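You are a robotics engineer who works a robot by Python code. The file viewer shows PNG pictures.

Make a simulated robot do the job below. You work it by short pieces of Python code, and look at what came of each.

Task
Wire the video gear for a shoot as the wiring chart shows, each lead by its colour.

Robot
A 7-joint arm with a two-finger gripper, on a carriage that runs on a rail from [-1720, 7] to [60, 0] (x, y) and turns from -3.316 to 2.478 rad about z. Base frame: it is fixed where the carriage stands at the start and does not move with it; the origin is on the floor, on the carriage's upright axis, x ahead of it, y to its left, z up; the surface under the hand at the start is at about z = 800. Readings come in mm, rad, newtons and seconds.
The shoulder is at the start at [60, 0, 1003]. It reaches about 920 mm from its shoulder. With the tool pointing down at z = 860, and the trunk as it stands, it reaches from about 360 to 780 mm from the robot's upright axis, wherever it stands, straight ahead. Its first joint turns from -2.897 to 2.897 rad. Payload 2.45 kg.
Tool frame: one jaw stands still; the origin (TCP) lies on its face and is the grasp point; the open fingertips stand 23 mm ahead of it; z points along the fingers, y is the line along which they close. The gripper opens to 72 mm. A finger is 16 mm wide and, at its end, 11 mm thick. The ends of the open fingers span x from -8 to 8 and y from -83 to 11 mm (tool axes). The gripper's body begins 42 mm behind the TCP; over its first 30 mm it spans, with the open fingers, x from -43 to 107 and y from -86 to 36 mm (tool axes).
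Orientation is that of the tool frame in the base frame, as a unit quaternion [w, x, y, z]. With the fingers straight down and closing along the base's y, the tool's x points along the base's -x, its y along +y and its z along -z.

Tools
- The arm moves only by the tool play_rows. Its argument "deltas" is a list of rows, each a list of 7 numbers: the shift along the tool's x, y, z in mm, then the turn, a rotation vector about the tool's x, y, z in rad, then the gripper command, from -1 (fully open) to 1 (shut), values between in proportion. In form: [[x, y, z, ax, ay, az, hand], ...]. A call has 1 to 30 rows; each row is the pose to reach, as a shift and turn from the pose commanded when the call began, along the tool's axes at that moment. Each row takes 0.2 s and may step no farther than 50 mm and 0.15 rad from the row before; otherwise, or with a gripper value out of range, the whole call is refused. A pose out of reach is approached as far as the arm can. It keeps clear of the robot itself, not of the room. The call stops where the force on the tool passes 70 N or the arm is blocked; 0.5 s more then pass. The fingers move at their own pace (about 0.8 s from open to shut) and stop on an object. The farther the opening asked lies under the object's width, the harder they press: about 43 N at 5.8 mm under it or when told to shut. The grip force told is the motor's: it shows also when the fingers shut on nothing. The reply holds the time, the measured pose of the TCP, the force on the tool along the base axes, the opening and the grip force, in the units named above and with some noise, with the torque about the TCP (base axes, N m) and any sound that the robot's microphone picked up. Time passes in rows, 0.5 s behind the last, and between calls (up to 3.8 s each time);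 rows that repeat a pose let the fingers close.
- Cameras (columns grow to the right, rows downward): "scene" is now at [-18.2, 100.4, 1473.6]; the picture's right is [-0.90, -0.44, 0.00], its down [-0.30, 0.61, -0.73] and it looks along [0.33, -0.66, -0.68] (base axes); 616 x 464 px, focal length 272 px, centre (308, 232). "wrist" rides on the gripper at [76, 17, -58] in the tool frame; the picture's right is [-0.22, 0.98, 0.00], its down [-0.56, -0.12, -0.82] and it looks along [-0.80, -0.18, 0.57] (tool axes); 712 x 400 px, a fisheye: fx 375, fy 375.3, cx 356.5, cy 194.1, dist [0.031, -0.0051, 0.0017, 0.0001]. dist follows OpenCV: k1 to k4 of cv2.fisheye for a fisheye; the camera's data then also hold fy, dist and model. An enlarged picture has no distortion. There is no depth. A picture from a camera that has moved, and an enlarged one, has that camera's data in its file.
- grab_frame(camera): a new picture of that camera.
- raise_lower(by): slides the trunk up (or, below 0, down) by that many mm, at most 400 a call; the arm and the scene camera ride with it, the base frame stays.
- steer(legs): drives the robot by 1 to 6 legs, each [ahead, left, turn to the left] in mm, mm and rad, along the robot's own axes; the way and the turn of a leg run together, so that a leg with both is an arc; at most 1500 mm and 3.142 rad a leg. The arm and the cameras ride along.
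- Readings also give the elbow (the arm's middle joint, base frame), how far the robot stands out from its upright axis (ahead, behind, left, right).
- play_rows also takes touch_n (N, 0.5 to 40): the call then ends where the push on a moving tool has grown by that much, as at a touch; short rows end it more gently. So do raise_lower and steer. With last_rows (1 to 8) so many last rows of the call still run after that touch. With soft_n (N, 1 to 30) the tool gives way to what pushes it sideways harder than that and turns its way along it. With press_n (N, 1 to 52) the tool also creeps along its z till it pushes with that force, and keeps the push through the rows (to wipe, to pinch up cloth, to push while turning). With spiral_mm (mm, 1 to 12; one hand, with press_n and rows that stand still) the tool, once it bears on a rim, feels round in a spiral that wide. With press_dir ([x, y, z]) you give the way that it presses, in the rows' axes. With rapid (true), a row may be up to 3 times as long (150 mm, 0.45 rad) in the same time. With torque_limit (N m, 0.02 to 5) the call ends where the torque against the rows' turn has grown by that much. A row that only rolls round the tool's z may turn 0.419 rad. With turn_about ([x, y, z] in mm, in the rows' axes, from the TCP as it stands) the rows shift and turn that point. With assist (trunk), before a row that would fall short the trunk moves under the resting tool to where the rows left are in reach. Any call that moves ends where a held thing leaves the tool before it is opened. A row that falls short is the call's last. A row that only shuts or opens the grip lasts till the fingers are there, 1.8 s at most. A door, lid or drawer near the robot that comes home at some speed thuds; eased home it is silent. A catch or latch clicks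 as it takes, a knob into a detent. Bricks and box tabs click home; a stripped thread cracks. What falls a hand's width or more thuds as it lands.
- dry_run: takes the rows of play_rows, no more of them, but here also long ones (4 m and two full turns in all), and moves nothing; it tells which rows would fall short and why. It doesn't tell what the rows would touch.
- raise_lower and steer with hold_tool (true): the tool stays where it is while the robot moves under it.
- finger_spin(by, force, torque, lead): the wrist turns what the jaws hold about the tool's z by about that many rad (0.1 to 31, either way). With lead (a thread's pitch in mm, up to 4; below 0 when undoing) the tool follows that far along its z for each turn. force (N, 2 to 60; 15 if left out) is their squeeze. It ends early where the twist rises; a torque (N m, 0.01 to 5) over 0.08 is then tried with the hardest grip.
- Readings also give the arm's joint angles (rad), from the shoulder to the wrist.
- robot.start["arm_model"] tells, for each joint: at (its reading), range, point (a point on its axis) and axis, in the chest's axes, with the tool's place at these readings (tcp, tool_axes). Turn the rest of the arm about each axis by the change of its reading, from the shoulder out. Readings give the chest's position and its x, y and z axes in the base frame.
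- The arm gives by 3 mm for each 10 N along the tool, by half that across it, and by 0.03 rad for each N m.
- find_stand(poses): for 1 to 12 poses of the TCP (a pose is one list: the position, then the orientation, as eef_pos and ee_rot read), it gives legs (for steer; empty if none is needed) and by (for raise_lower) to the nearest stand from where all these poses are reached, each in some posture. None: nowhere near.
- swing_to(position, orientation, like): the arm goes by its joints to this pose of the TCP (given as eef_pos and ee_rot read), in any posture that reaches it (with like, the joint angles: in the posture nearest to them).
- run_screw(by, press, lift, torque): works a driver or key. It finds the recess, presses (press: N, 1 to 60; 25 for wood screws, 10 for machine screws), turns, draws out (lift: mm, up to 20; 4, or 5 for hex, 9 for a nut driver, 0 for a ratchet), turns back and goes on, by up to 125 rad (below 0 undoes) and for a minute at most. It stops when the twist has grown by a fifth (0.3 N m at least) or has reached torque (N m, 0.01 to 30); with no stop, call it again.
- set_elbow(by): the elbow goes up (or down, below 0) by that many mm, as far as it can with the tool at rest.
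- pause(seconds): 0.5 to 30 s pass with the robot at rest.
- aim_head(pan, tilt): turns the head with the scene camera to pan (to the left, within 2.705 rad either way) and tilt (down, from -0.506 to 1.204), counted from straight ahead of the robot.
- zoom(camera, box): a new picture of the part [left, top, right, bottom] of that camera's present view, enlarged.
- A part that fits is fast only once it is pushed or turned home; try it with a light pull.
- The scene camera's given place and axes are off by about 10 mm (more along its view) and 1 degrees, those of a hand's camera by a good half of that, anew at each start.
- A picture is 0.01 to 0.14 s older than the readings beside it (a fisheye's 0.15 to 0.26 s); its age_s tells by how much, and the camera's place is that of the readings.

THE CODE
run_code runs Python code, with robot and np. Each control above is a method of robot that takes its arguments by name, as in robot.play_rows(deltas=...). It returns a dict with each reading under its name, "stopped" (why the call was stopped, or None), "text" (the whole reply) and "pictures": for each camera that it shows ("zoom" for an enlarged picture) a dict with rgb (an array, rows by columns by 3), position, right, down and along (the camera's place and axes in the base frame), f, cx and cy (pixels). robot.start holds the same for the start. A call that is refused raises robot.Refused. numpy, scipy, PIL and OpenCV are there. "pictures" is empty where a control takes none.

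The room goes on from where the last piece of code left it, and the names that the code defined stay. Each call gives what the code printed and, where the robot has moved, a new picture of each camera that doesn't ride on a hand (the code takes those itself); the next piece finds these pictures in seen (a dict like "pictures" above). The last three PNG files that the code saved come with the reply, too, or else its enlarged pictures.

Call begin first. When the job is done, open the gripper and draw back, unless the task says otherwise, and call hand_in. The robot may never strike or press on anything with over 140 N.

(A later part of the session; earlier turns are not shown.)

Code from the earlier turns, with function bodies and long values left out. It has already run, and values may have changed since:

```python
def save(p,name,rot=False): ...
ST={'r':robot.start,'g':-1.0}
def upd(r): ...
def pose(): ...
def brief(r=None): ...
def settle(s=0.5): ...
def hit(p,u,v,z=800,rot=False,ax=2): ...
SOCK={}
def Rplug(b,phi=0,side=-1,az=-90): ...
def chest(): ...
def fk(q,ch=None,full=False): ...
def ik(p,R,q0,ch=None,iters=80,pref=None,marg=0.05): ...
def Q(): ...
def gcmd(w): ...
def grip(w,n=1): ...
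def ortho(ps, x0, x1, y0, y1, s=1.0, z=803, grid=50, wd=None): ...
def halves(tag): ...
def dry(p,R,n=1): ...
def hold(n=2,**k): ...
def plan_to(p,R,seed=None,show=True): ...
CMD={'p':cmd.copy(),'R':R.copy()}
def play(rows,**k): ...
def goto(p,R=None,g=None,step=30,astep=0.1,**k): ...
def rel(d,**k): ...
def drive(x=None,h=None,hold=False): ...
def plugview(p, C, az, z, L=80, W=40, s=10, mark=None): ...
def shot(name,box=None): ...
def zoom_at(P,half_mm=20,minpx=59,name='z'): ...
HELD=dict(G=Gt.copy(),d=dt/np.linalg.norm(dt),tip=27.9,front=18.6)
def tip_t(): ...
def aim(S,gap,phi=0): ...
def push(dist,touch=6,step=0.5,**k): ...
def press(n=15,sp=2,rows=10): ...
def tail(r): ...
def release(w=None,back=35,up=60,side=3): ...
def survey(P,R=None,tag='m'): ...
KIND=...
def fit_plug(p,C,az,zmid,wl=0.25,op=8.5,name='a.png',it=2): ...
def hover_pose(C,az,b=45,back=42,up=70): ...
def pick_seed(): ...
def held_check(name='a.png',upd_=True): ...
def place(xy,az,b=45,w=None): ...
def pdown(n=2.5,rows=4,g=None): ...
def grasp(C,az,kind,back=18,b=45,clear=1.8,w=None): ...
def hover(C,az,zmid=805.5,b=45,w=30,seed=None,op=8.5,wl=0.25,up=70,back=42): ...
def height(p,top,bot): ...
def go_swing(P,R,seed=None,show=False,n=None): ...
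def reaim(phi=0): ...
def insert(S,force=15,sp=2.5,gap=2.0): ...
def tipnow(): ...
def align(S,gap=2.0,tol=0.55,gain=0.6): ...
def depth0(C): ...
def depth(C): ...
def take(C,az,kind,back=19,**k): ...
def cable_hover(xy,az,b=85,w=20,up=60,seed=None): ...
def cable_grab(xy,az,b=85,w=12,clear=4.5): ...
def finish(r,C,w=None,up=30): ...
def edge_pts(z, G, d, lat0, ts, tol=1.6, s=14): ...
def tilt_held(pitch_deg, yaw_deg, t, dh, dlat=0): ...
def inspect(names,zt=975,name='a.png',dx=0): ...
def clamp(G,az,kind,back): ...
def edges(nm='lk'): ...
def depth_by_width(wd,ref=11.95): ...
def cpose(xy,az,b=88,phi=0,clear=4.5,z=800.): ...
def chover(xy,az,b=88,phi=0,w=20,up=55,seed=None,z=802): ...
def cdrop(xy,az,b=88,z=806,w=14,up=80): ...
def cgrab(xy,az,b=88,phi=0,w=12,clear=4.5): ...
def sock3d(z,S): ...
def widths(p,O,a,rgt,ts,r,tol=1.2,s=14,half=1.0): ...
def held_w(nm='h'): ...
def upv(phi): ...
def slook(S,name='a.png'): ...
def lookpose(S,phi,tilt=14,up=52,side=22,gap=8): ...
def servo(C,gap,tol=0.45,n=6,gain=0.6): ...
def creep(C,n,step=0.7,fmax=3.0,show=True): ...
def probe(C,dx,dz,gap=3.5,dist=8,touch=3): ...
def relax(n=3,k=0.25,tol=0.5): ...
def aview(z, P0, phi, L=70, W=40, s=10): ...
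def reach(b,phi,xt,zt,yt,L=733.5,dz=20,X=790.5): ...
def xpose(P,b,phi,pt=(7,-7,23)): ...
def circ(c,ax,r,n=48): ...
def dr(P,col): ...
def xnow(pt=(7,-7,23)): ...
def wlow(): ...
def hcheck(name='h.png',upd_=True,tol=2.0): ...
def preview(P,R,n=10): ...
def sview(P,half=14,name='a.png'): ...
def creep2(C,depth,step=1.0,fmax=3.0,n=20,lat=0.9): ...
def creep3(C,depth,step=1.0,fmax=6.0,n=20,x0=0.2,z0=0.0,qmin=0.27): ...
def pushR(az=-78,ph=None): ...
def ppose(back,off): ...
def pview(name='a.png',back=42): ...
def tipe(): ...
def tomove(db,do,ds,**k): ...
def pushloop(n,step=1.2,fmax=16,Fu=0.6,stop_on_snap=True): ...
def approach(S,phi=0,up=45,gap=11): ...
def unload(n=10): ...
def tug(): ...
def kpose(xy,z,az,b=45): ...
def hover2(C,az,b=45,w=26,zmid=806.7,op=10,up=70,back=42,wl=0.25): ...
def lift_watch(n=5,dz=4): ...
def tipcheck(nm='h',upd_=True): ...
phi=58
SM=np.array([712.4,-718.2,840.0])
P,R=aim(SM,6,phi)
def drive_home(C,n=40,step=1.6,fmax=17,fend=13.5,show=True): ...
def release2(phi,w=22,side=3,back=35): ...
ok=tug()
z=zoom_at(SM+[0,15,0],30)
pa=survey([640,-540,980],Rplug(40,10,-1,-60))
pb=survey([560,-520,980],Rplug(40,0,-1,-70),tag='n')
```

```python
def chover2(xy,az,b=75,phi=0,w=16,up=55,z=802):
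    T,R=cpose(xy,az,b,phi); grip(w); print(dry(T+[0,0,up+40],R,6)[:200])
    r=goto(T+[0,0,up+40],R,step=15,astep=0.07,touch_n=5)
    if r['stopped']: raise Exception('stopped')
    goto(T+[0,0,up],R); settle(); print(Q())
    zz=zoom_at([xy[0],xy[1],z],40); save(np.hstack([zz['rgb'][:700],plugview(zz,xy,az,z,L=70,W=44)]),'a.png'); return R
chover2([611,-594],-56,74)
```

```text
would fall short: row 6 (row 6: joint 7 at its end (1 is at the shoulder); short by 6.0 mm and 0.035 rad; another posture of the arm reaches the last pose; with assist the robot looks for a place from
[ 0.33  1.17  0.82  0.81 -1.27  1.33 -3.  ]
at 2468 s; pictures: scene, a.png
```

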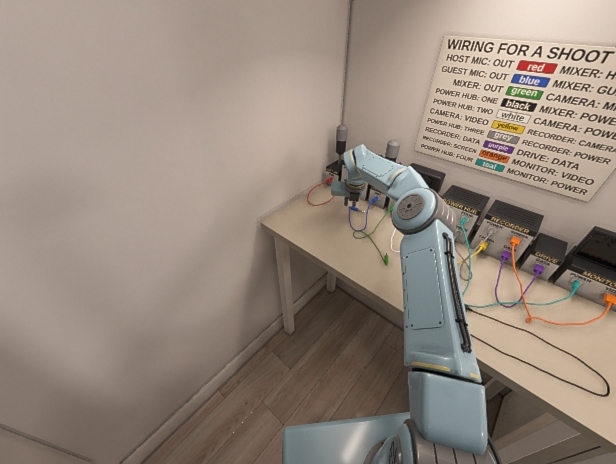

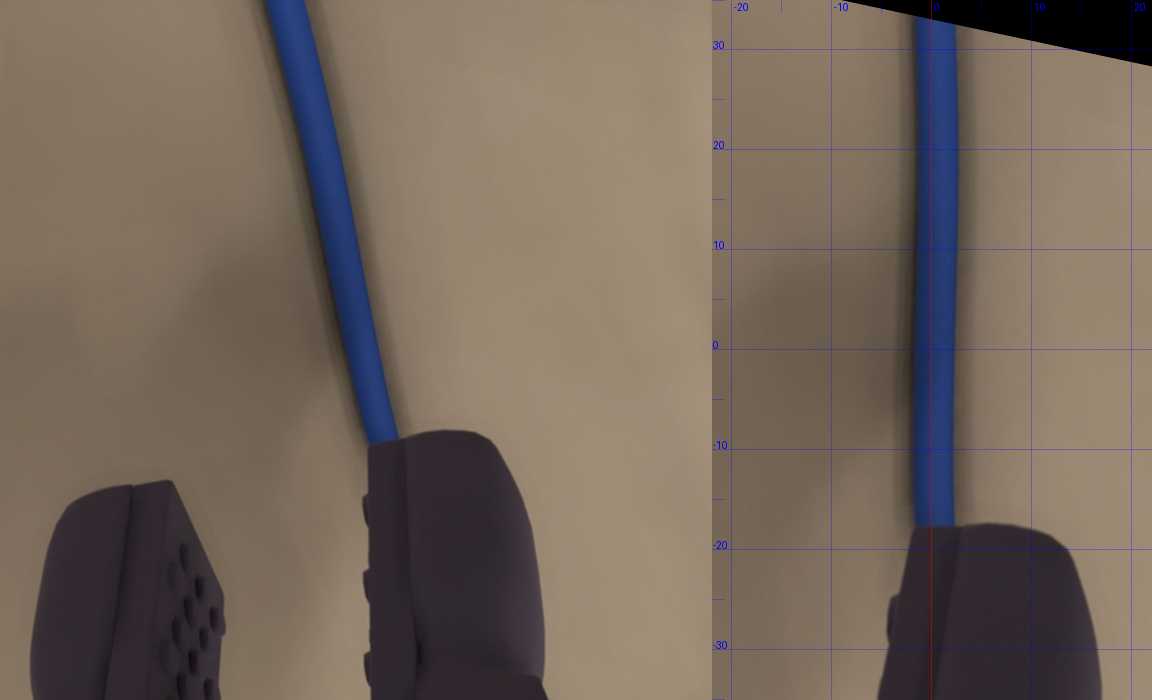

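```python
r=goto([520,-470,1000],step=15,touch_n=5); print(Q())
T,R=cpose([540,-490],-56,74,z=980)
for sd in ([0,0.8,0,1.3,0,0.8,2.8],[-0.1,0.8,-0.3,1.3,-2.6,-0.8,-0.2]):
    q=plan_to(T,R,sd)
T2,R2=cpose([611,-594],-56,74); print(ik(T2,R2,[0,1.1,0,0.9,0,0.8,2.8])); T2,R2=cpose([615,-510],5,74); print(ik(T2,R2,[0,1.1,0,0.9,-0.3,0.8,1.8]))
```

```text
[ 0.61  0.73  1.    1.48 -1.18  1.25 -2.72]
q0 [ 0.61  0.73  1.    1.48 -1.18  1.25 -2.72] q [-0.11  0.6  -0.24  1.38 -0.17  1.06  2.95] 0.0 0.0
    [ 520.47 -472.18  999.76] [ 0.16 -0.24 -0.96] [ 0.53 -0.8   0.28]
    [ 522.67 -466.94  973.38] [ 0.1  -0.18 -0.98] [-0.43 -0.89  0.12]
    [ 523.47 -465.26  957.94] [ 0.06 -0.15 -0.99] [-0.99 -0.09 -0.05]
    [ 524.31 -467.13  953.23] [ 0.05 -0.13 -0.99] [-0.57  0.81 -0.14]
    [ 526.03 -472.05  959.08] [ 0.06 -0.14 -0.99] [ 0.43  0.9  -0.1 ]
    [ 528.92 -479.15  975.4 ] [ 0.1  -0.18 -0.98] [0.99 0.08 0.09]
    [ 532.72 -487.26 1002.11] [ 0.15 -0.23 -0.96] [ 0.54 -0.8   0.28]
q0 [ 0.61  0.73  1.    1.48 -1.18  1.25 -2.72] q [-0.24  0.62 -0.46  1.38 -2.56 -1.08  0.27] 0.01 0.0
    [ 520.47 -472.18  999.76] [ 0.16 -0.24 -0.96] [ 0.53 -0.8   0.28]
    [ 558.17 -539.43 1002.93] [ 0.28 -0.57 -0.77] [ 0.33 -0.7   0.64]
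    [ 601.87 -564.62 1022.48] [ 0.48 -0.68 -0.56] [ 0.2  -0.54  0.82]
    [ 637.94 -551.01 1031.02] [ 0.66 -0.57 -0.48] [ 0.2  -0.49  0.85]
    [ 645.21 -519.55 1018.32] [ 0.71 -0.38 -0.59] [ 0.34 -0.55  0.77]
    [ 609.29 -494.63  998.73] [ 0.54 -0.24 -0.81] [ 0.52 -0.66  0.55]
    [ 532.72 -487.26 1002.11] [ 0.15 -0.23 -0.96] [ 0.54 -0.8   0.28]
(array([-0.01,  1.13, -0.21,  0.86, -0.1 ,  1.04,  2.94]), np.float64(0.0015571773955276862), np.float64(1.5482199340907837e-06))
(array([ 0.11,  1.02,  0.12,  1.1 , -0.11,  1.  ,  1.89]), np.float64(0.0008079149805266238), np.float64(1.2278270923852195e-06))
at 2476 s; pictures: scene
```

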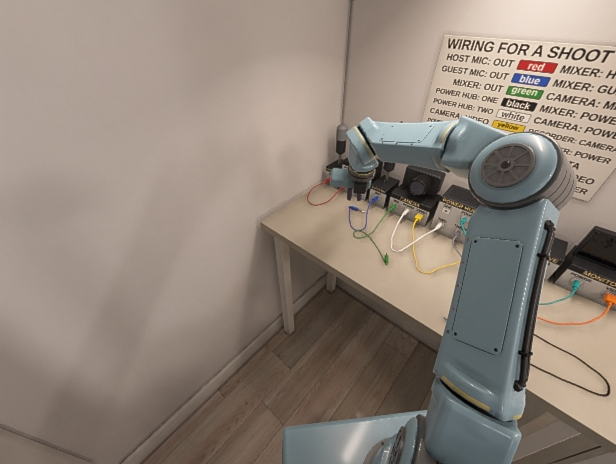

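```python
T,R=cpose([540,-490],-50,74,z=980); go_swing(T,R,[0,0.8,0,1.3,0,0.8,2.8])
T,R=cpose([610.6,-594.2],-52,76); r=goto(T+[0,0,60],R,step=15,touch_n=5); print(Q())
cgrab([610.6,-594.2],-52,76,0,w=12,clear=5)
for (x,y,az) in [(610,-591,-52),(626,-560,-22),(628,-522,2),(610,-503,5)]:
    T,R=cpose([x,y],az,76,0,2,z=804); r=goto(T,R,step=4,astep=0.04); print(r['gripper_width'],end=' ')
settle(); z1=sview([640,-540,810],38,'b.png')
grip(12); goto(CMD['p']+R[:,1]*3,R); rel([0,0,25],step=6); rel([0,0,70],step=20)
print(Q()); z1=sview([640,-540,810],38,'a.png')
```

```text
q [-0.08  0.6  -0.21  1.38 -0.15  1.06  2.84]
[ 0.    1.1  -0.22  0.74 -0.15  1.26  2.79]
touch [ 601.24 -590.94  801.64]
[ 601.4  -591.05  801.54]
t 2504.4 pos [603.6, -592.3, 824.7] q [0.053, 0.891, -0.437, 0.107] F [1.0, 1.3, 2.5] M [0.03, -0.04, 0.01] w 2.0 42.6 stop None
STOP stopped in row 2: the held thing left the tool; the commanded pose is now the measured one
2.0 2.0 2.0 2.0 [ 0.09  0.9   0.1   1.03 -0.23  1.24  1.88]
at 2517 s; pictures: scene, c.png, b.png, a.png
```

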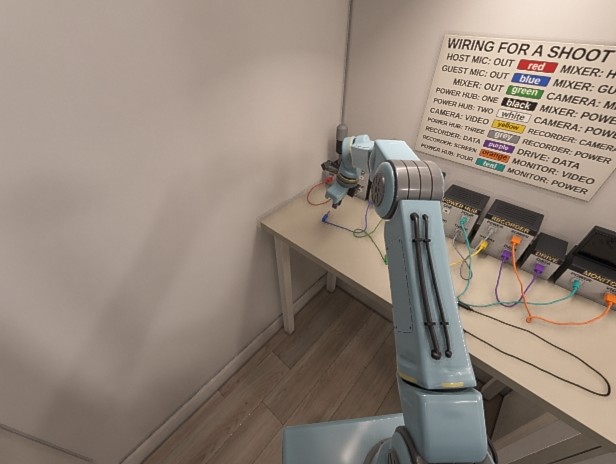

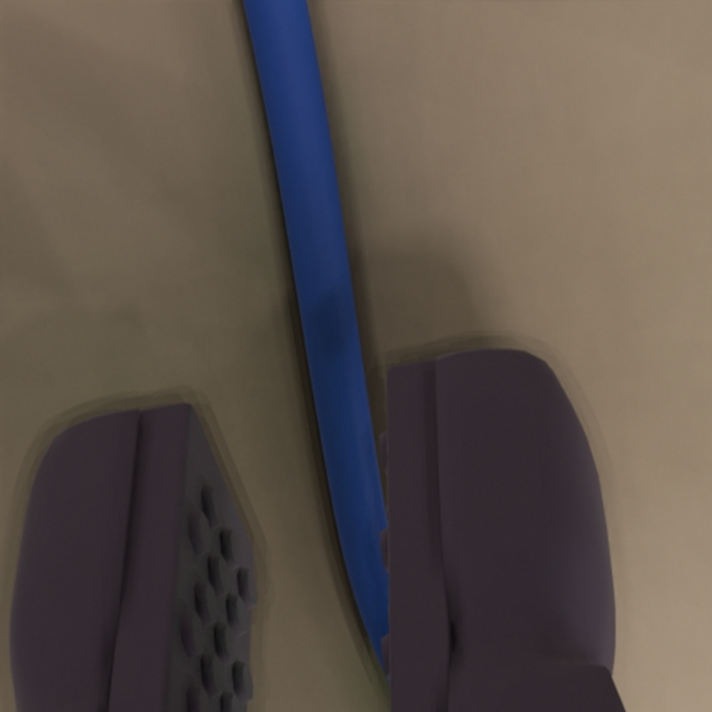

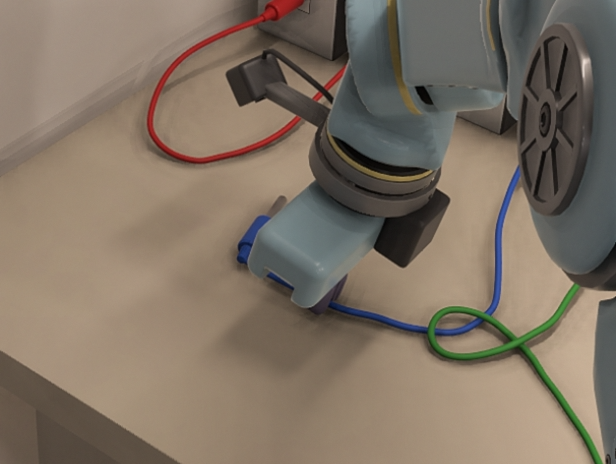

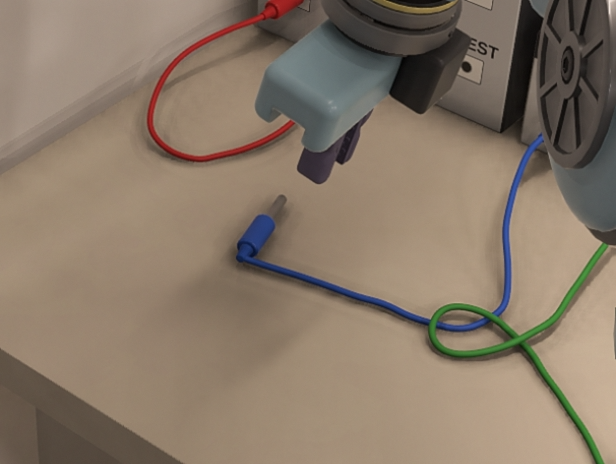

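```python
P=hit(z1,258,236,807); Pt=hit(z1,283,197,807); print(P,np.degrees(np.arctan2(*(Pt-P)[[1,0]])))
r=goto([560,-470,990],step=15)
T,R=np.array([620,-450,990.]),Rplug(42,0,-1,-72)
q=plan_to(T,R,[-0.1,0.7,0.1,1.5,-1.7,0.5,-1.3])
```

```text
[ 667.23 -521.39  807.  ] -72.79630998114185
q0 [ 0.12  0.67  0.1   1.26 -0.2   1.25  1.86] q [-0.12  0.61  0.15  1.55 -1.39  0.75 -1.73] 0.0 0.0
    [ 558.93 -470.47  989.7 ] [ 0.24  0.02 -0.97] [0.97 0.09 0.24]
    [ 553.92 -473.47  977.97] [ 0.13 -0.13 -0.98] [ 0.66  0.75 -0.01]
    [ 554.44 -476.74  973.25] [ 0.06 -0.28 -0.96] [-0.07  0.96 -0.29]
    [ 561.62 -478.11  973.99] [ 0.04 -0.43 -0.9 ] [-0.77  0.57 -0.3 ]
    [ 575.64 -475.35  978.34] [ 0.06 -0.55 -0.83] [-0.99 -0.14  0.02]
    [ 595.66 -466.48  984.31] [ 0.13 -0.65 -0.75] [-0.57 -0.67  0.48]
    [ 620. -450.  990.] [ 0.23 -0.71 -0.67] [ 0.21 -0.64  0.74]
at 2519 s; pictures: scene
```

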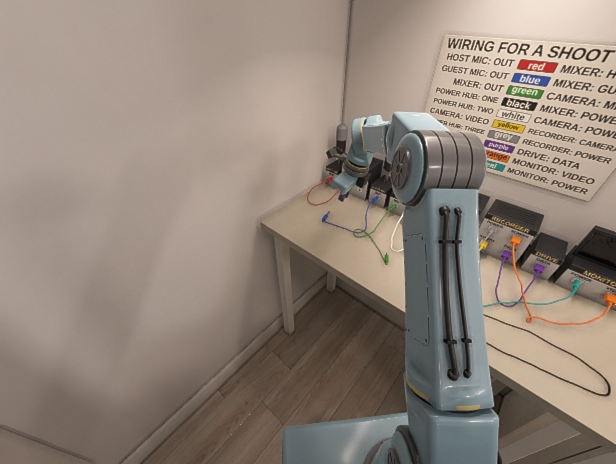

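```python
go_swing(T,R,q); C,az=hover2([668,-521],-74,b=40,back=50)
```

```text
q [-0.13  0.61  0.14  1.56 -1.4   0.74 -1.71]
every row is in reach
[-0.22  0.81  0.02  1.52 -1.6   0.68 -1.37]
plug centre [ 670.18 -521.57  806.7 ] az -74.5 width 14.0 length 30.5
at 2534 s; pictures: scene, a.png
```

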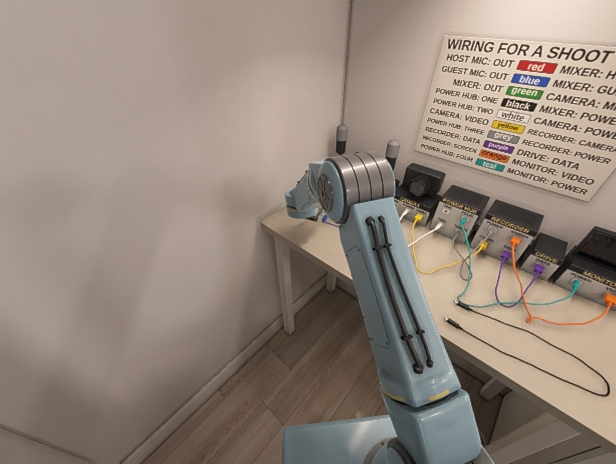

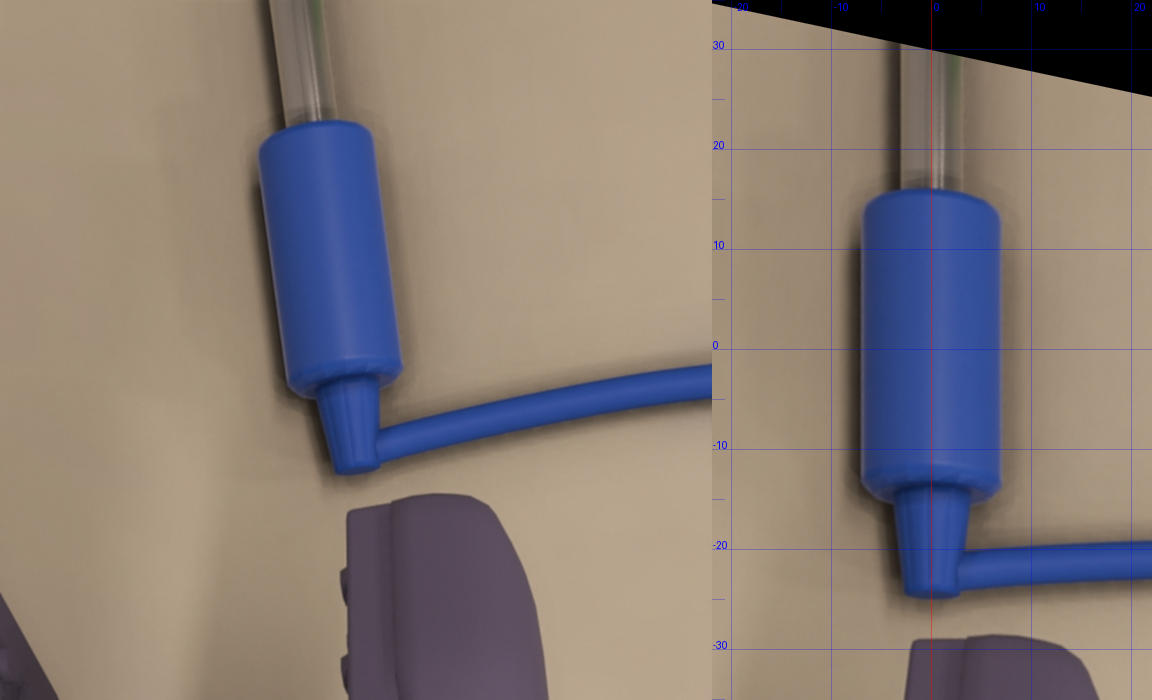

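```python
ok=grasp(C,az,'jack',back=19,b=40,clear=1.5)
if ok:
    HELD['r']=7.0; lift_watch(4); r=rel([0,0,35],step=6); W=hcheck('h.png'); tipcheck(); print(HELD)
```

```text
err at 15 up [-0.67 -0.5  -0.41]
stopped in row 15: the force on the tool changed by as much as was asked; the commanded pose now lies on the row's line, as far along as the tool got corner [ 660.96 -519.76  800.03] aim [ 661.11 -519.92  800.  ] F [0.9, 0.0, 0.5]
pressed [ 660.99 -519.68  800.05] [-0.9, 0.4, 2.4] [0.26, -0.07, 2.95]
t 2542.9 pos [657.5, -507.6, 820.9] q [0.256, 0.721, -0.548, 0.339] F [0.0, -0.5, 2.3] M [-0.02, 0.02, 0.0] w 11.9 42.4 stop None
corner [ 660.93 -519.7   800.04]
held [-2.33 -6.45 17.5 ] [0.64 0.   0.77]
w 11.9 None | w 11.9 None | w 11.9 None | w 11.9 None | 
widths [13.9] lat 0.11 yaw 0.00 front -0.50 w 11.9
body [13.9  13.91 13.9 ] [0.   0.   0.01] tip [6.23 6.23 6.24 6.22] [-0.   -0.01 -0.01  0.01]
yaw -0.01
{'G': array([-2.33, -6.33, 17.5 ]), 'd': array([ 0.64, -0.  ,  0.77]), 'front': np.float64(18.098513080471186), 'tip': np.float64(47.69851308047119), 'r': 7.0, 'kind': 'jack'}
at 2550 s; pictures: scene, h.png
```

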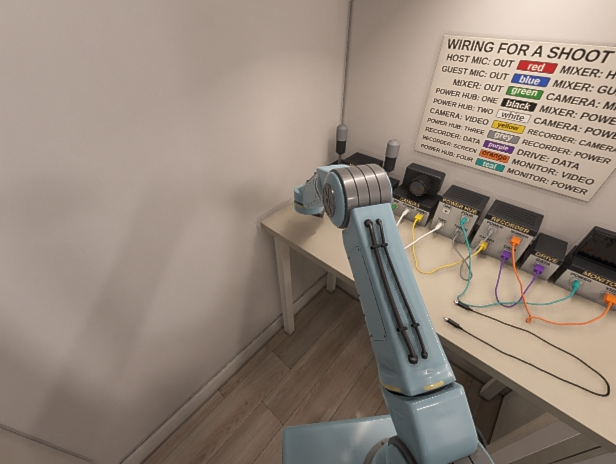

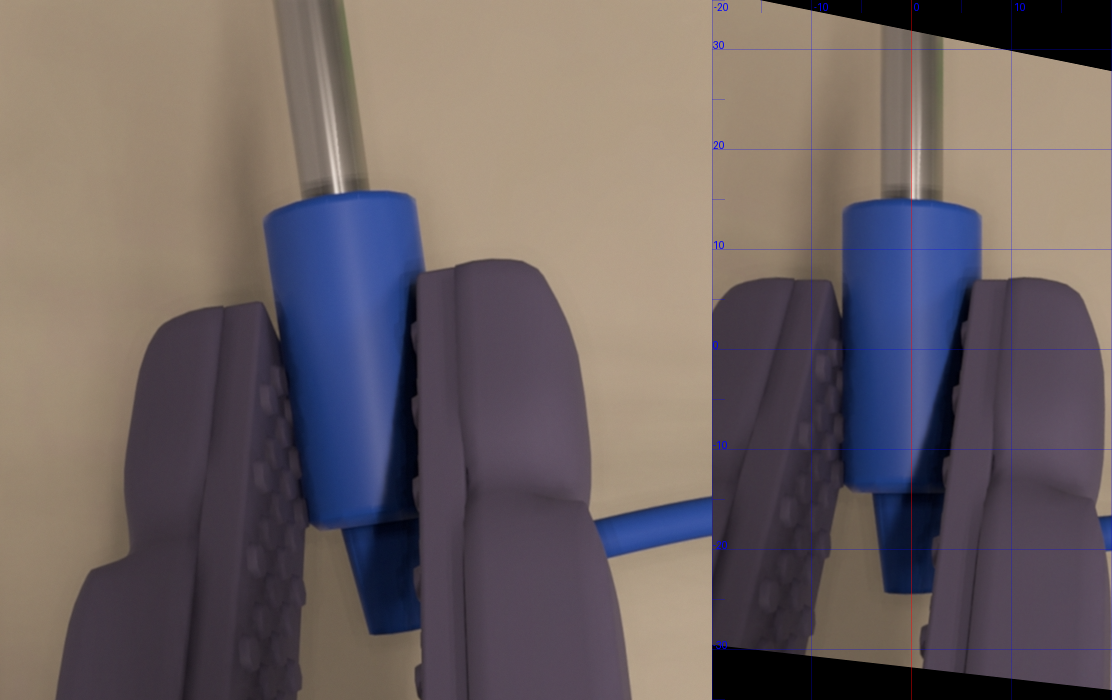

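```python
tilt_held(0,0,0,-1.5); W=hcheck(None)
phi=36; S=SOCK['mix_guest']+[1.8,-1.8,0]
P,Rl=lookpose(S,phi,tilt=6,up=48,side=-14,gap=30); print(dry(P,Rl,6)[:200])
r=goto(P,Rl,step=10,astep=0.05,touch_n=4); print(Q(),ST['r']['gripper_width'])
Hs=[]
for k in [dict(tilt=6,up=42,side=-17,gap=6),dict(tilt=3,up=44,side=-15,gap=4)]:
    P,Rl=lookpose(S,phi,**k); r=goto(P+[0,6,0],Rl,step=6,astep=0.04,touch_n=4); r=goto(P,Rl,step=3,touch_n=4); print(Q(),shot('p')['position'])
    Hs.append(slook(S))
print(np.array(Hs)); P,R=aim(S,-38,phi); print(dry(P,R,6)); save(shot('w'),'b.png')
```

```text
widths [14.08] lat -0.31 yaw 0.00 front 0.78 w 11.9
every row is in reach
[-0.02  0.98 -0.04  1.26 -2.04  0.47 -0.36] 11.9
[ 0.    1.04 -0.04  1.13 -1.91  0.43 -0.48] [ 557.91 -645.16  961.95]
socket-S [-0.03 -1.17 -0.93] [23.81 17.83  0.41] Q 0.40890730781752227
[ 0.03  1.02 -0.02  1.14 -1.83  0.36 -0.56] [ 553.13 -652.38  964.35]
socket-S [ 0.26 -0.33 -0.84] [23.82 17.82  0.39] Q 0.38956797351945005
[[ 653.15 -719.17  839.17]
 [ 653.44 -718.33  839.26]]
every row is in reach
at 2561 s; pictures: scene, a.png, b.png
```

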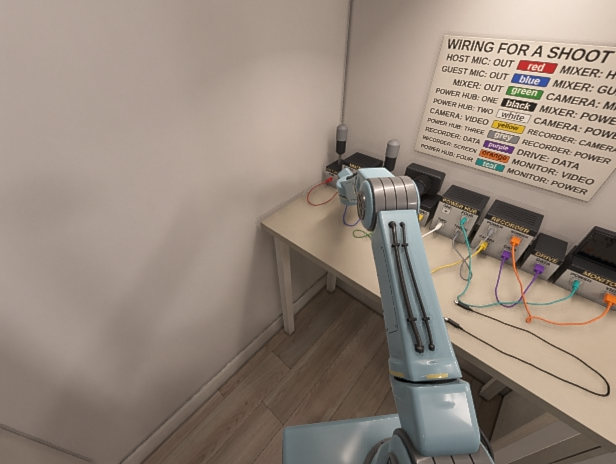

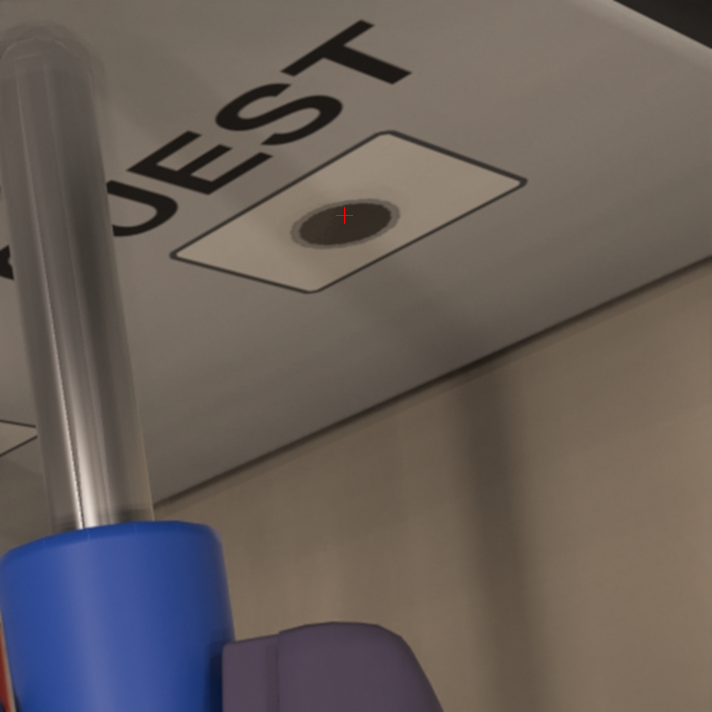

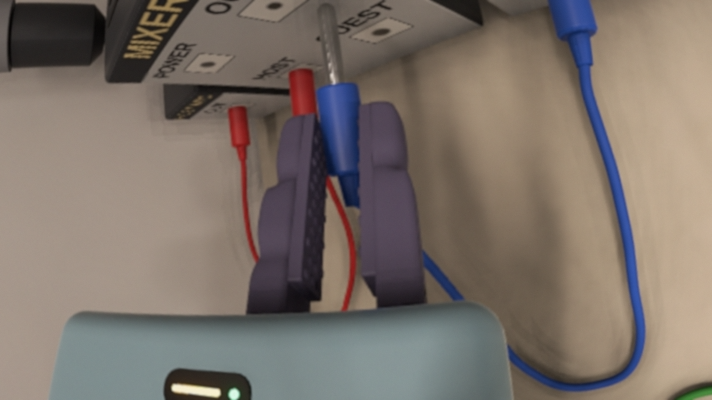

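```python
SM=np.array([652.6,-718.2,840.0])
P,R=aim(SM,14,phi); r=goto(P+upv(phi)*15,R,touch_n=4); brief(r); r=goto(P,R); brief(r)
P,R=aim(SM,6,phi); r=goto(P,R); brief(r)
e=servo(SM,3.0)
p=robot.grab_frame(camera='wrist')['pictures']['wrist']
from PIL import Image
Image.fromarray(p['rgb']).save('a.png')
```

```text
t 2562.8 pos [632.1, -645.0, 859.8] q [-0.09, -0.514, 0.702, -0.485] F [1.6, 0.6, 0.3] M [0.0, -0.03, 0.0] w 11.9 42.6 stop None
t 2563.4 pos [639.6, -644.5, 846.7] q [-0.09, -0.514, 0.702, -0.484] F [-0.6, -0.4, 0.1] M [0.01, -0.01, -0.01] w 11.9 42.6 stop None
t 2564.1 pos [639.6, -651.5, 847.8] q [-0.09, -0.514, 0.702, -0.484] F [0.3, -0.8, -0.5] M [0.01, 0.01, -0.01] w 11.9 43.0 stop None
   e [0.02 6.45 0.98]
   e [-0.47  2.88  0.07]
   e [-0.47  2.89  0.06]
   e [ 0.1   4.32 -1.34]
   e [-0.13  2.99  0.49]
   e [-0.13  2.99  0.5 ]
at 2569 s; pictures: scene, a.png
```

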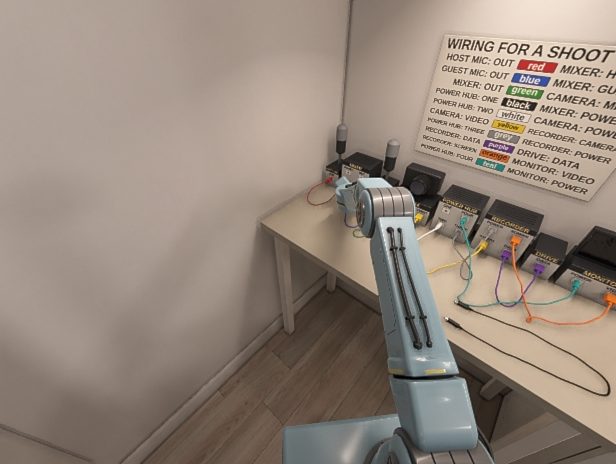

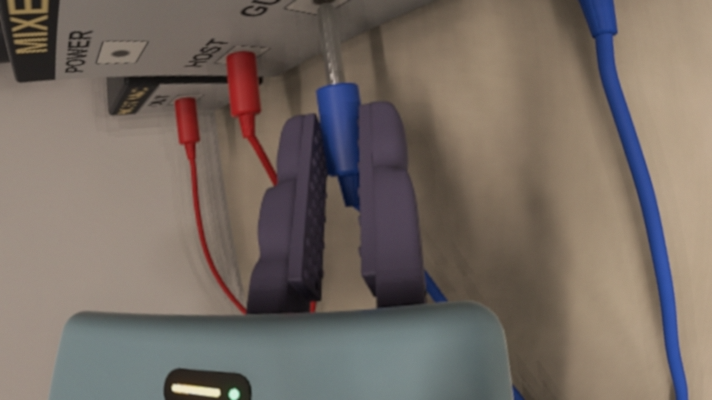

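```python
e,f=creep3(SM,6,1.3,2.5,9,x0=0,z0=0)
```

```text
e [-0.43  1.49  0.75] F [-0.07 -0.01 -0.23] [ 0.02  1.07 -1.81  0.34 -0.58]  
e [-0.63  0.59 -0.98] F [ 0.05  0.06 -0.05] [ 0.02  1.06 -1.81  0.34 -0.59]  
e [ 0.61 -0.07 -1.12] F [ 0.11  0.14 -0.27] [ 0.03  1.06 -1.8   0.34 -0.6 ]  
e [ 0.28 -2.02  0.94] F [0.56 0.17 0.01] [ 0.03  1.05 -1.79  0.34 -0.61]  
e [ 0.09 -4.52  0.33] F [ 1.01  0.45 -0.55] [ 0.03  1.04 -1.78  0.34 -0.62]  
e [-0.41 -4.53  0.3 ] F [ 1.51  0.74 -0.05] [ 0.03  1.04 -1.78  0.34 -0.63]  
e [ 0.06 -5.32  0.25] F [ 0.97 -0.15  0.31] [ 0.03  1.03 -1.76  0.34 -0.64]  
e [ 0.35 -7.87 -0.2 ] F [1.96 1.03 0.32] [ 0.04  1.03 -1.73  0.33 -0.69]
at 2583 s; pictures: scene
```

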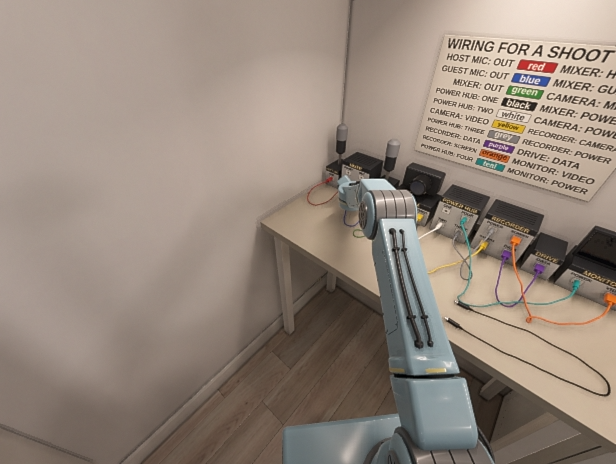

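```python
sn=drive_home(SM)
p=robot.grab_frame(camera='wrist')['pictures']['wrist']
Image.fromarray(p['rgb']).save('a.png')
```

```text
-9.5 [-0.06  0.04  0.43]   | -11.8 [-0.55  1.81 -0.3 ]   | -9.5 [-1.73  3.27 -0.53]   | -13.3 [-0.97  2.86  0.57]   | -14.0 [0.31 2.95 0.4 ]   | -16.1 [0.24 3.2  0.39]   | -16.9 [ 0.53  4.72 -0.39]   | -17.5 [-1.37  5.61  0.64]   | -17.9 [-0.57  8.19 -0.14]   | -19.0 [-1.57 10.74 -0.83]   | -19.3 [-0.79 12.83 -0.75]   | -22.2 [-0.05 10.08  0.47]   | -22.7 [ 1.29  9.4  -0.77]   | -25.0 [ 0.01 11.04 -0.94]   | -26.7 [-0.16  9.47 -0.23]   | -29.0 [-0.19  9.52  0.45] snap  | -29.2 [-2.77 13.38  0.56]   | -29.2 [-0.03 11.77  0.37]   | -29.1 [ 0.24 11.74  0.75]   | -29.1 [-1.16 15.83  0.11]   | 
snap True [ 0.12  1.19  0.12  0.9  -1.55  0.35 -0.96]
at 2610 s; pictures: scene, a.png
```

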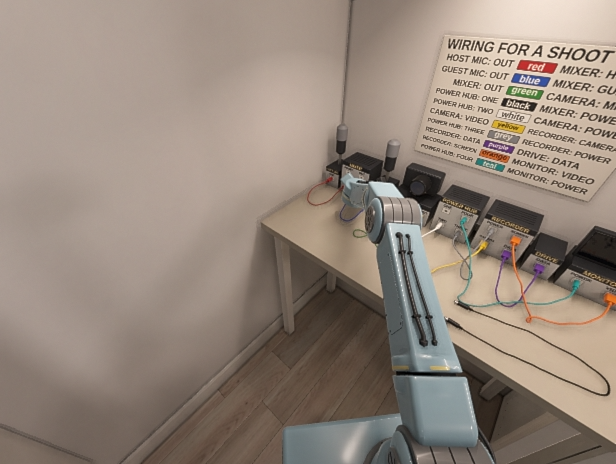

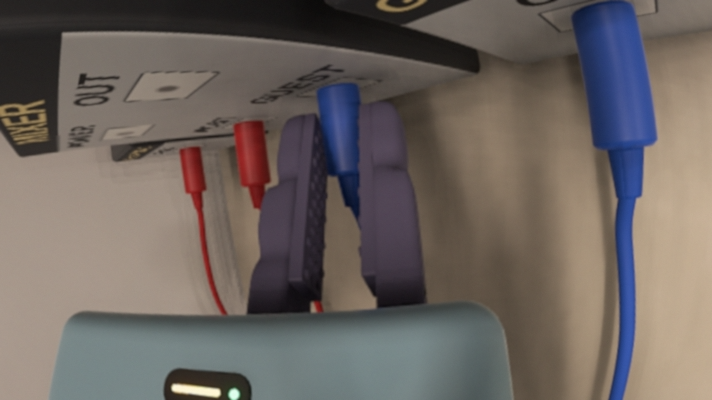

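```python
unload(); ok=tug(); print(ok)
if ok:
    release2(phi); r=rel([-10,45,70]); brief(r)
p=robot.grab_frame(camera='wrist')['pictures']['wrist']
Image.fromarray(p['rgb']).save('a.png')
print(Q(),chest())
```

```text
unloaded [-0.28  0.93  0.51]
pull -4.0 N, gave -0.50 mm
True
t 2624.9 pos [621.7, -667.4, 870.3] q [-0.088, -0.515, 0.703, -0.483] F [-0.4, 0.2, -1.1] M [0.02, -0.01, 0.0] w 22.1 0.1 stop None
t 2626.0 pos [610.1, -622.9, 940.1] q [-0.087, -0.514, 0.704, -0.483] F [0.1, 0.5, -0.1] M [0.0, -0.04, 0.0] w 22.1 0.1 stop None
[ 0.05  0.87  0.03  1.29 -1.74  0.35 -0.65] (array([ 57.1,   0.6, 950.2]), array([[ 0.73,  0.68, -0.  ],
       [-0.68,  0.73,  0.  ],
       [ 0.  , -0.  ,  1.  ]]))
at 2626 s; pictures: scene, a.png
```

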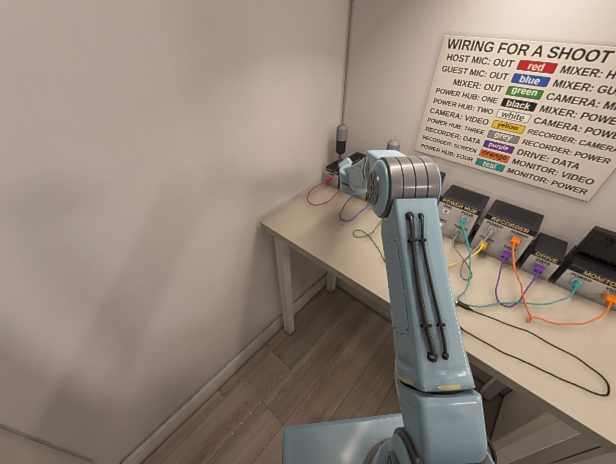

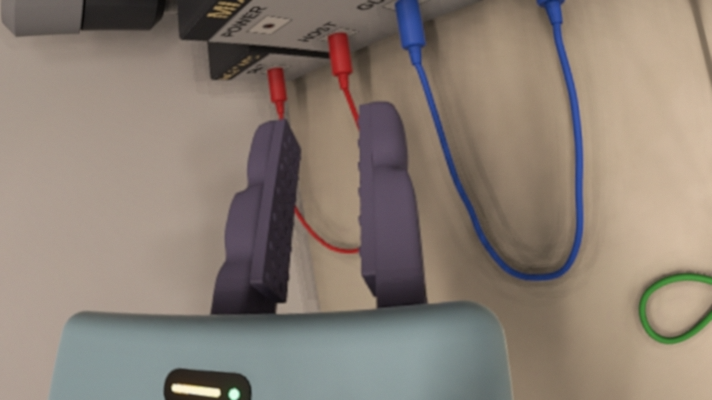

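```python
R0=CMD['R']; print(dry(CMD['p']+[-70,110,50],R0,6)[:300])
preview(CMD['p']+[-70,110,50],R0,5)
print(KIND)
```

```text
every row is in reach
[ 0.03  0.8   0.    1.41 -1.88  0.35 -0.48] 0.0 tip [ 609.82 -660.83  942.12]
[ 0.02  0.73  0.01  1.52 -2.    0.37 -0.37] 0.0 tip [ 595.9  -638.68  952.09]
[ 0.02  0.66  0.03  1.63 -2.08  0.41 -0.3 ] 0.0 tip [ 581.98 -616.53  962.06]
[ 0.02  0.6   0.05  1.72 -2.14  0.44 -0.26] 0.0 tip [ 568.06 -594.38  972.03]
[ 0.02  0.53  0.06  1.81 -2.17  0.47 -0.23] 0.0 tip [ 554.15 -572.23  982.  ]
{'barrel': {'r': 5.9, 'h': 5.9, 'L': 28.3, 'tip': 9.3}, 'jack': {'r': 6.8, 'h': 6.8, 'L': 28.2, 'tip': 29.6}, 'mini': {'r': 5.9, 'h': 5.9, 'L': 28.3, 'tip': 13.8}, 'hdmi': {'r': 9.9, 'h': 5.4, 'L': 28, 'tip': 9.0}, 'usb': {'r': 9.9, 'h': 5.4, 'L': 28, 'tip': 9.0}}
at 2626 s; pictures: scene
```

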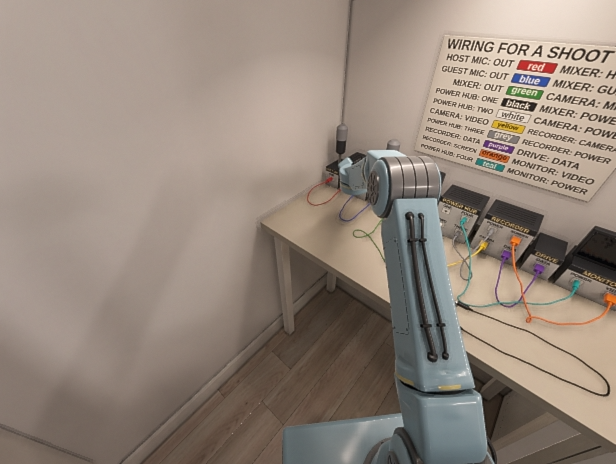

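```python
r=goto(CMD['p']+[-70,110,50],R0,step=15,touch_n=5); brief(r)
P=np.array([420,-440,960.]); R=Rplug(55,0,-1,-62)
preview(P,R,8)
```

```text
t 2632.0 pos [539.5, -512.3, 989.4] q [-0.088, -0.514, 0.703, -0.483] F [-0.3, 0.0, -0.7] M [0.0, 0.02, 0.02] w 22.1 0.0 stop None
[ 0.05  0.5   0.07  1.86 -2.15  0.41 -0.32] 0.0 tip [ 541.59 -562.17  975.82]
[ 0.04  0.47  0.04  1.9  -2.11  0.34 -0.41] 0.0 tip [ 529.78 -551.7   969.84]
[ 0.02  0.44 -0.02  1.94 -2.04  0.26 -0.53] 0.0 tip [ 517.66 -540.98  963.63]
[-0.05  0.41 -0.12  1.97 -1.92  0.17 -0.69] 0.0 tip [ 505.19 -530.05  957.21]
[-0.33  0.42 -0.5   2.01 -1.63 -0.04 -0.92] 0.0 tip [ 492.34 -518.93  950.63]
[-0.48  0.44 -0.71  2.03 -1.83 -0.17 -0.73] 0.0 tip [ 479.08 -507.64  943.91]
[-0.54  0.44 -0.8   2.06 -1.94 -0.24 -0.69] 0.0 tip [ 465.4 -496.2  937.1]
[-0.59  0.44 -0.88  2.09 -2.03 -0.3  -0.67] 0.0 tip [ 451.28 -484.65  930.23]
at 2632 s; pictures: scene
```

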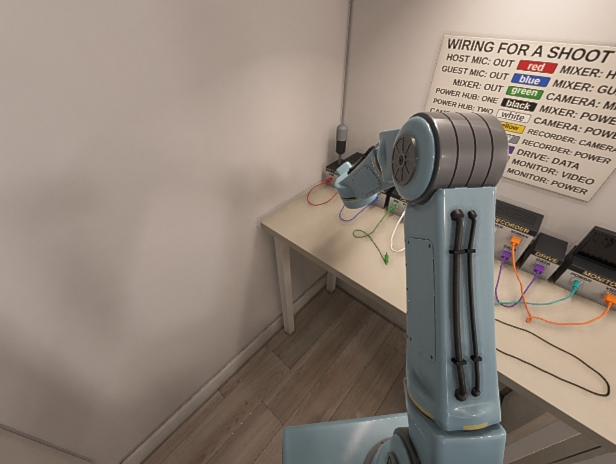

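```python
P=np.array([420,-430,980.]); R=Rplug(55,0,-1,-62)
for sd in ([0,0.4,0,2.0,0,-0.3,-2.4],[0,0.4,0,2.0,-1.0,-0.3,-1.4],[0.1,0.4,0,2.0,-1.0,0.3,-1.4]):
    q=plan_to(P,R,sd)
```

```text
q0 [ 0.04  0.53  0.09  1.81 -2.16  0.48 -0.25] q [-0.17  0.28 -0.3   2.08 -0.33  0.23 -2.71] 0.0 0.0
    [ 540.1  -511.02  989.97] [ 0.37 -0.77 -0.52] [-0.46 -0.64  0.62]
    [ 509.97 -500.42  981.72] [ 0.29 -0.74 -0.61] [-0.3  -0.67  0.68]
    [ 483.9  -486.28  975.68] [ 0.23 -0.69 -0.68] [-0.14 -0.72  0.68]
    [ 462.47 -470.42  972.31] [ 0.2  -0.64 -0.74] [ 0.02 -0.76  0.65]
    [ 445.43 -454.74  971.92] [ 0.21 -0.58 -0.79] [ 0.16 -0.78  0.61]
    [ 431.79 -440.88  974.58] [ 0.23 -0.53 -0.81] [ 0.28 -0.76  0.58]
    [ 420. -430.  980.] [ 0.27 -0.51 -0.82] [ 0.38 -0.72  0.57]
q0 [ 0.04  0.53  0.09  1.81 -2.16  0.48 -0.25] q [-0.59  0.37 -0.82  2.09 -2.41 -0.27 -0.32] 0.02 0.0
    [ 540.1  -511.02  989.97] [ 0.37 -0.77 -0.52] [-0.46 -0.64  0.62]
    [ 531.65 -498.54  984.21] [ 0.39 -0.73 -0.56] [-0.3  -0.67  0.68]
    [ 517.98 -485.98  980.48] [ 0.39 -0.69 -0.6 ] [-0.14 -0.69  0.71]
    [ 499.46 -473.18  978.59] [ 0.38 -0.65 -0.66] [ 0.01 -0.71  0.71]
    [ 476.56 -459.83  978.21] [ 0.35 -0.61 -0.71] [ 0.15 -0.71  0.69]
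    [ 449.85 -445.57  978.86] [ 0.32 -0.56 -0.77] [ 0.28 -0.72  0.64]
    [ 419.99 -430.    980.01] [ 0.27 -0.51 -0.82] [ 0.38 -0.72  0.57]
q0 [ 0.04  0.53  0.09  1.81 -2.16  0.48 -0.25] q [ 0.33  0.28  0.3   2.09 -0.99  0.34 -2.16] 0.01 0.0
    [ 540.1  -511.02  989.97] [ 0.37 -0.77 -0.52] [-0.46 -0.64  0.62]
    [ 513.32 -503.68  986.69] [ 0.33 -0.74 -0.59] [-0.33 -0.67  0.66]
    [ 489.27 -492.88  983.72] [ 0.29 -0.7  -0.65] [-0.19 -0.71  0.68]
    [ 468.03 -479.38  981.42] [ 0.27 -0.66 -0.71] [-0.04 -0.74  0.67]
    [ 449.54 -463.92  979.98] [ 0.26 -0.61 -0.75] [ 0.1  -0.76  0.65]
    [ 433.63 -447.23  979.51] [ 0.26 -0.55 -0.79] [ 0.25 -0.75  0.61]
    [ 420. -430.  980.] [ 0.27 -0.51 -0.82] [ 0.38 -0.72  0.57]
at 2632 s; pictures: none, as the robot has not moved
```

```python
go_swing(P,R,[0.1,0.4,0,2.0,-1.0,0.3,-1.4]); grip(72); settle()
ps=halves('g1')
save(ortho(ps,250,700,-720,-340,s=2.0),'a.png')
```

```text
q [ 0.33  0.28  0.3   2.09 -1.    0.34 -2.14]
at 2638 s; pictures: scene, a.png
```

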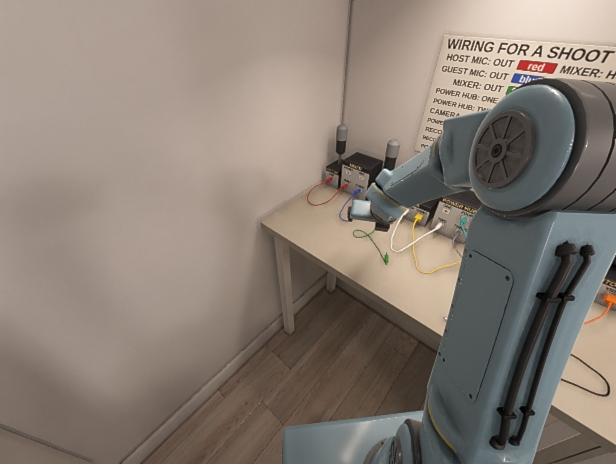

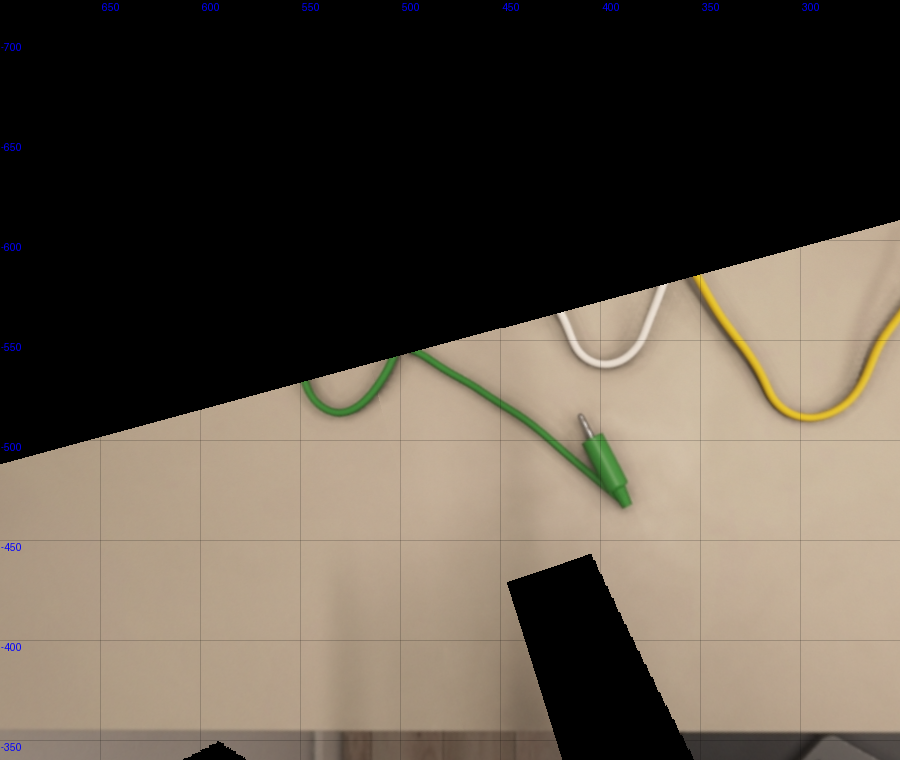

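```python
r=upd(robot.raise_lower(by=50)); 
drive(h=-0.165); drive(x=-270)
print(pose(),Q(),chest())
r=upd(robot.aim_head(pan=-0.75,tilt=0.8))
```

```text
carriage [ 57.9  -0.3 998.4] -0.17144545069632142
carriage [-267.1    0.3 1000.3] -0.1773311663432592
(array([ 269.5, -163.1, 1029. ]), array([[ 0.71, -0.49,  0.5 ],
       [-0.4 , -0.87, -0.28],
       [ 0.58,  0.  , -0.82]])) [ 0.34  0.28  0.31  2.09 -1.    0.34 -2.15] (array([-268.2,    1.6,  999.5]), array([[ 0.98,  0.18,  0.  ],
       [-0.18,  0.98,  0.  ],
       [ 0.  ,  0.  ,  1.  ]]))
at 2646 s; pictures: scene
```

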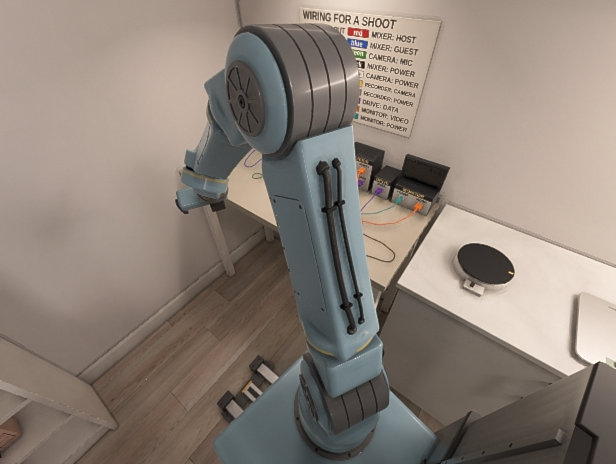

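```python
P=np.array([110,-420,940.]); R=Rplug(50,0,-1,0)
for sd in (Q(),[-0.6,0.4,0,2.0,0,0.4,-2.4],[-0.6,0.4,0,2.0,-1.0,-0.5,-1.4],[-0.6,0.4,0,2.0,1.0,0.6,-2.8],pick_seed()):
    q=plan_to(P,R,sd,show=False); print(q, np.linalg.norm(fk(q)[0]-P))
```

```text
[ 1.8   1.31  1.57  2.   -1.57  0.89 -2.95] 0.029501694805946835
[ 1.8   1.31  1.57  2.   -1.57  0.89 -2.95] 0.029502782373146023
[ 0.45  0.64 -0.66  2.   -1.35 -1.17 -1.95] 0.010192035496375375
[ 1.8   1.31  1.57  2.   -1.57  0.89 -2.95] 0.029509481496236157
[ 0.96  0.55  0.03  2.   -1.72 -0.75 -1.97] 0.017936656185977555
at 2646 s; pictures: none, as the robot has not moved
```

```python
P=np.array([120,-420,960.])
q=plan_to(P,R,pick_seed())
go_swing(P,R,pick_seed()); settle()
ps=halves('k1')
save(ortho(ps,-50,350,-620,-330,s=2.2),'a.png')
```

```text
q0 [ 0.34  0.28  0.31  2.09 -1.    0.34 -2.15] q [ 0.92  0.52  0.01  1.97 -1.76 -0.77 -1.87] 0.02 0.0
    [ 269.02 -162.58 1029.81] [ 0.5  -0.28 -0.82] [ 0.71 -0.4   0.58]
    [ 274.34 -222.31 1027.17] [ 0.58 -0.29 -0.77] [ 0.7  -0.32  0.64]
    [ 267.13 -276.91 1021.27] [ 0.63 -0.27 -0.73] [ 0.69 -0.24  0.68]
    [ 247.71 -325.02 1011.32] [ 0.66 -0.23 -0.71] [ 0.69 -0.17  0.7 ]
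    [ 216.4  -365.55  997.24] [ 0.68 -0.17 -0.71] [ 0.71 -0.1   0.7 ]
    [ 173.61 -397.51  979.67] [ 0.67 -0.1  -0.73] [ 0.73 -0.04  0.68]
    [ 120.   -419.98  960.01] [ 0.64  0.   -0.77] [ 0.77 -0.    0.64]
q [ 0.91  0.52 -0.01  1.97 -1.76 -0.77 -1.87]
at 2651 s; pictures: scene, a.png
```

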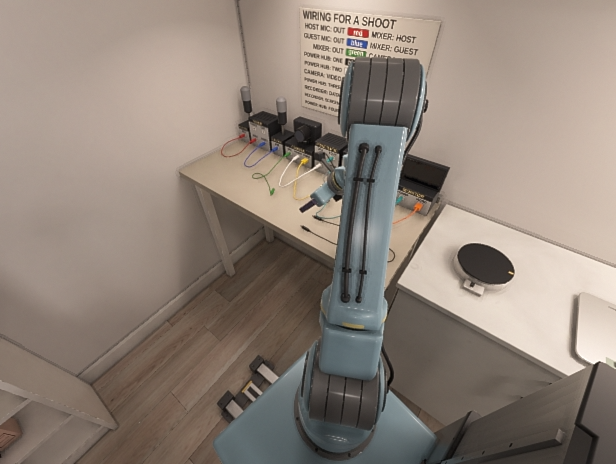

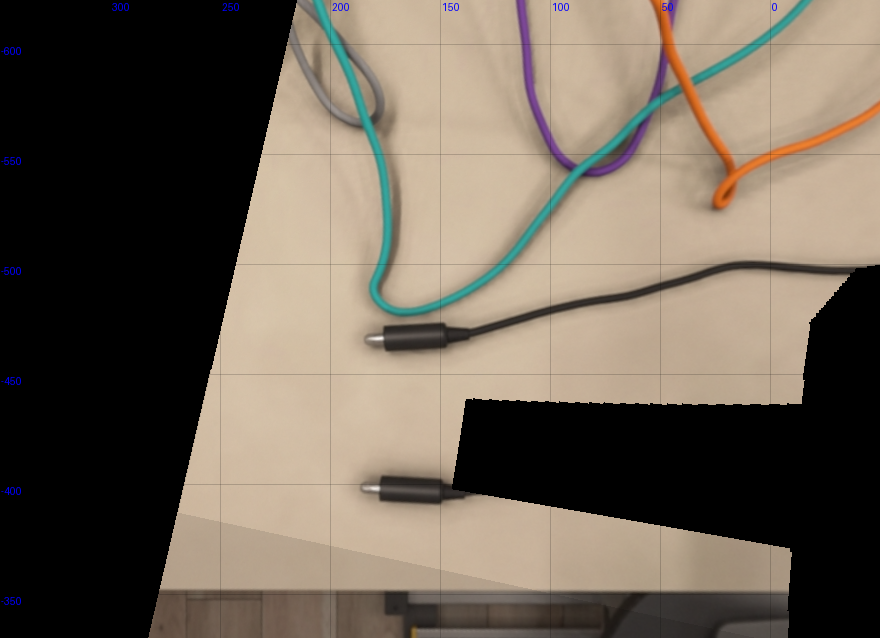

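```python
C0=np.array([163.5,-397.5]); az0=-2.5
res=hover2(C0,az0,b=45,w=26,zmid=805.5,op=8.5); print(res)
```

```text
every row is in reach
[ 1.    0.64  0.08  2.12 -1.32 -0.73 -2.4 ]
plug centre [ 160.83 -397.95  805.5 ] az -2.8 width 13.3 length 34.2
(array([ 160.83, -397.95,  805.5 ]), np.float64(-2.7853979673714964))
at 2655 s; pictures: scene, a.png
```

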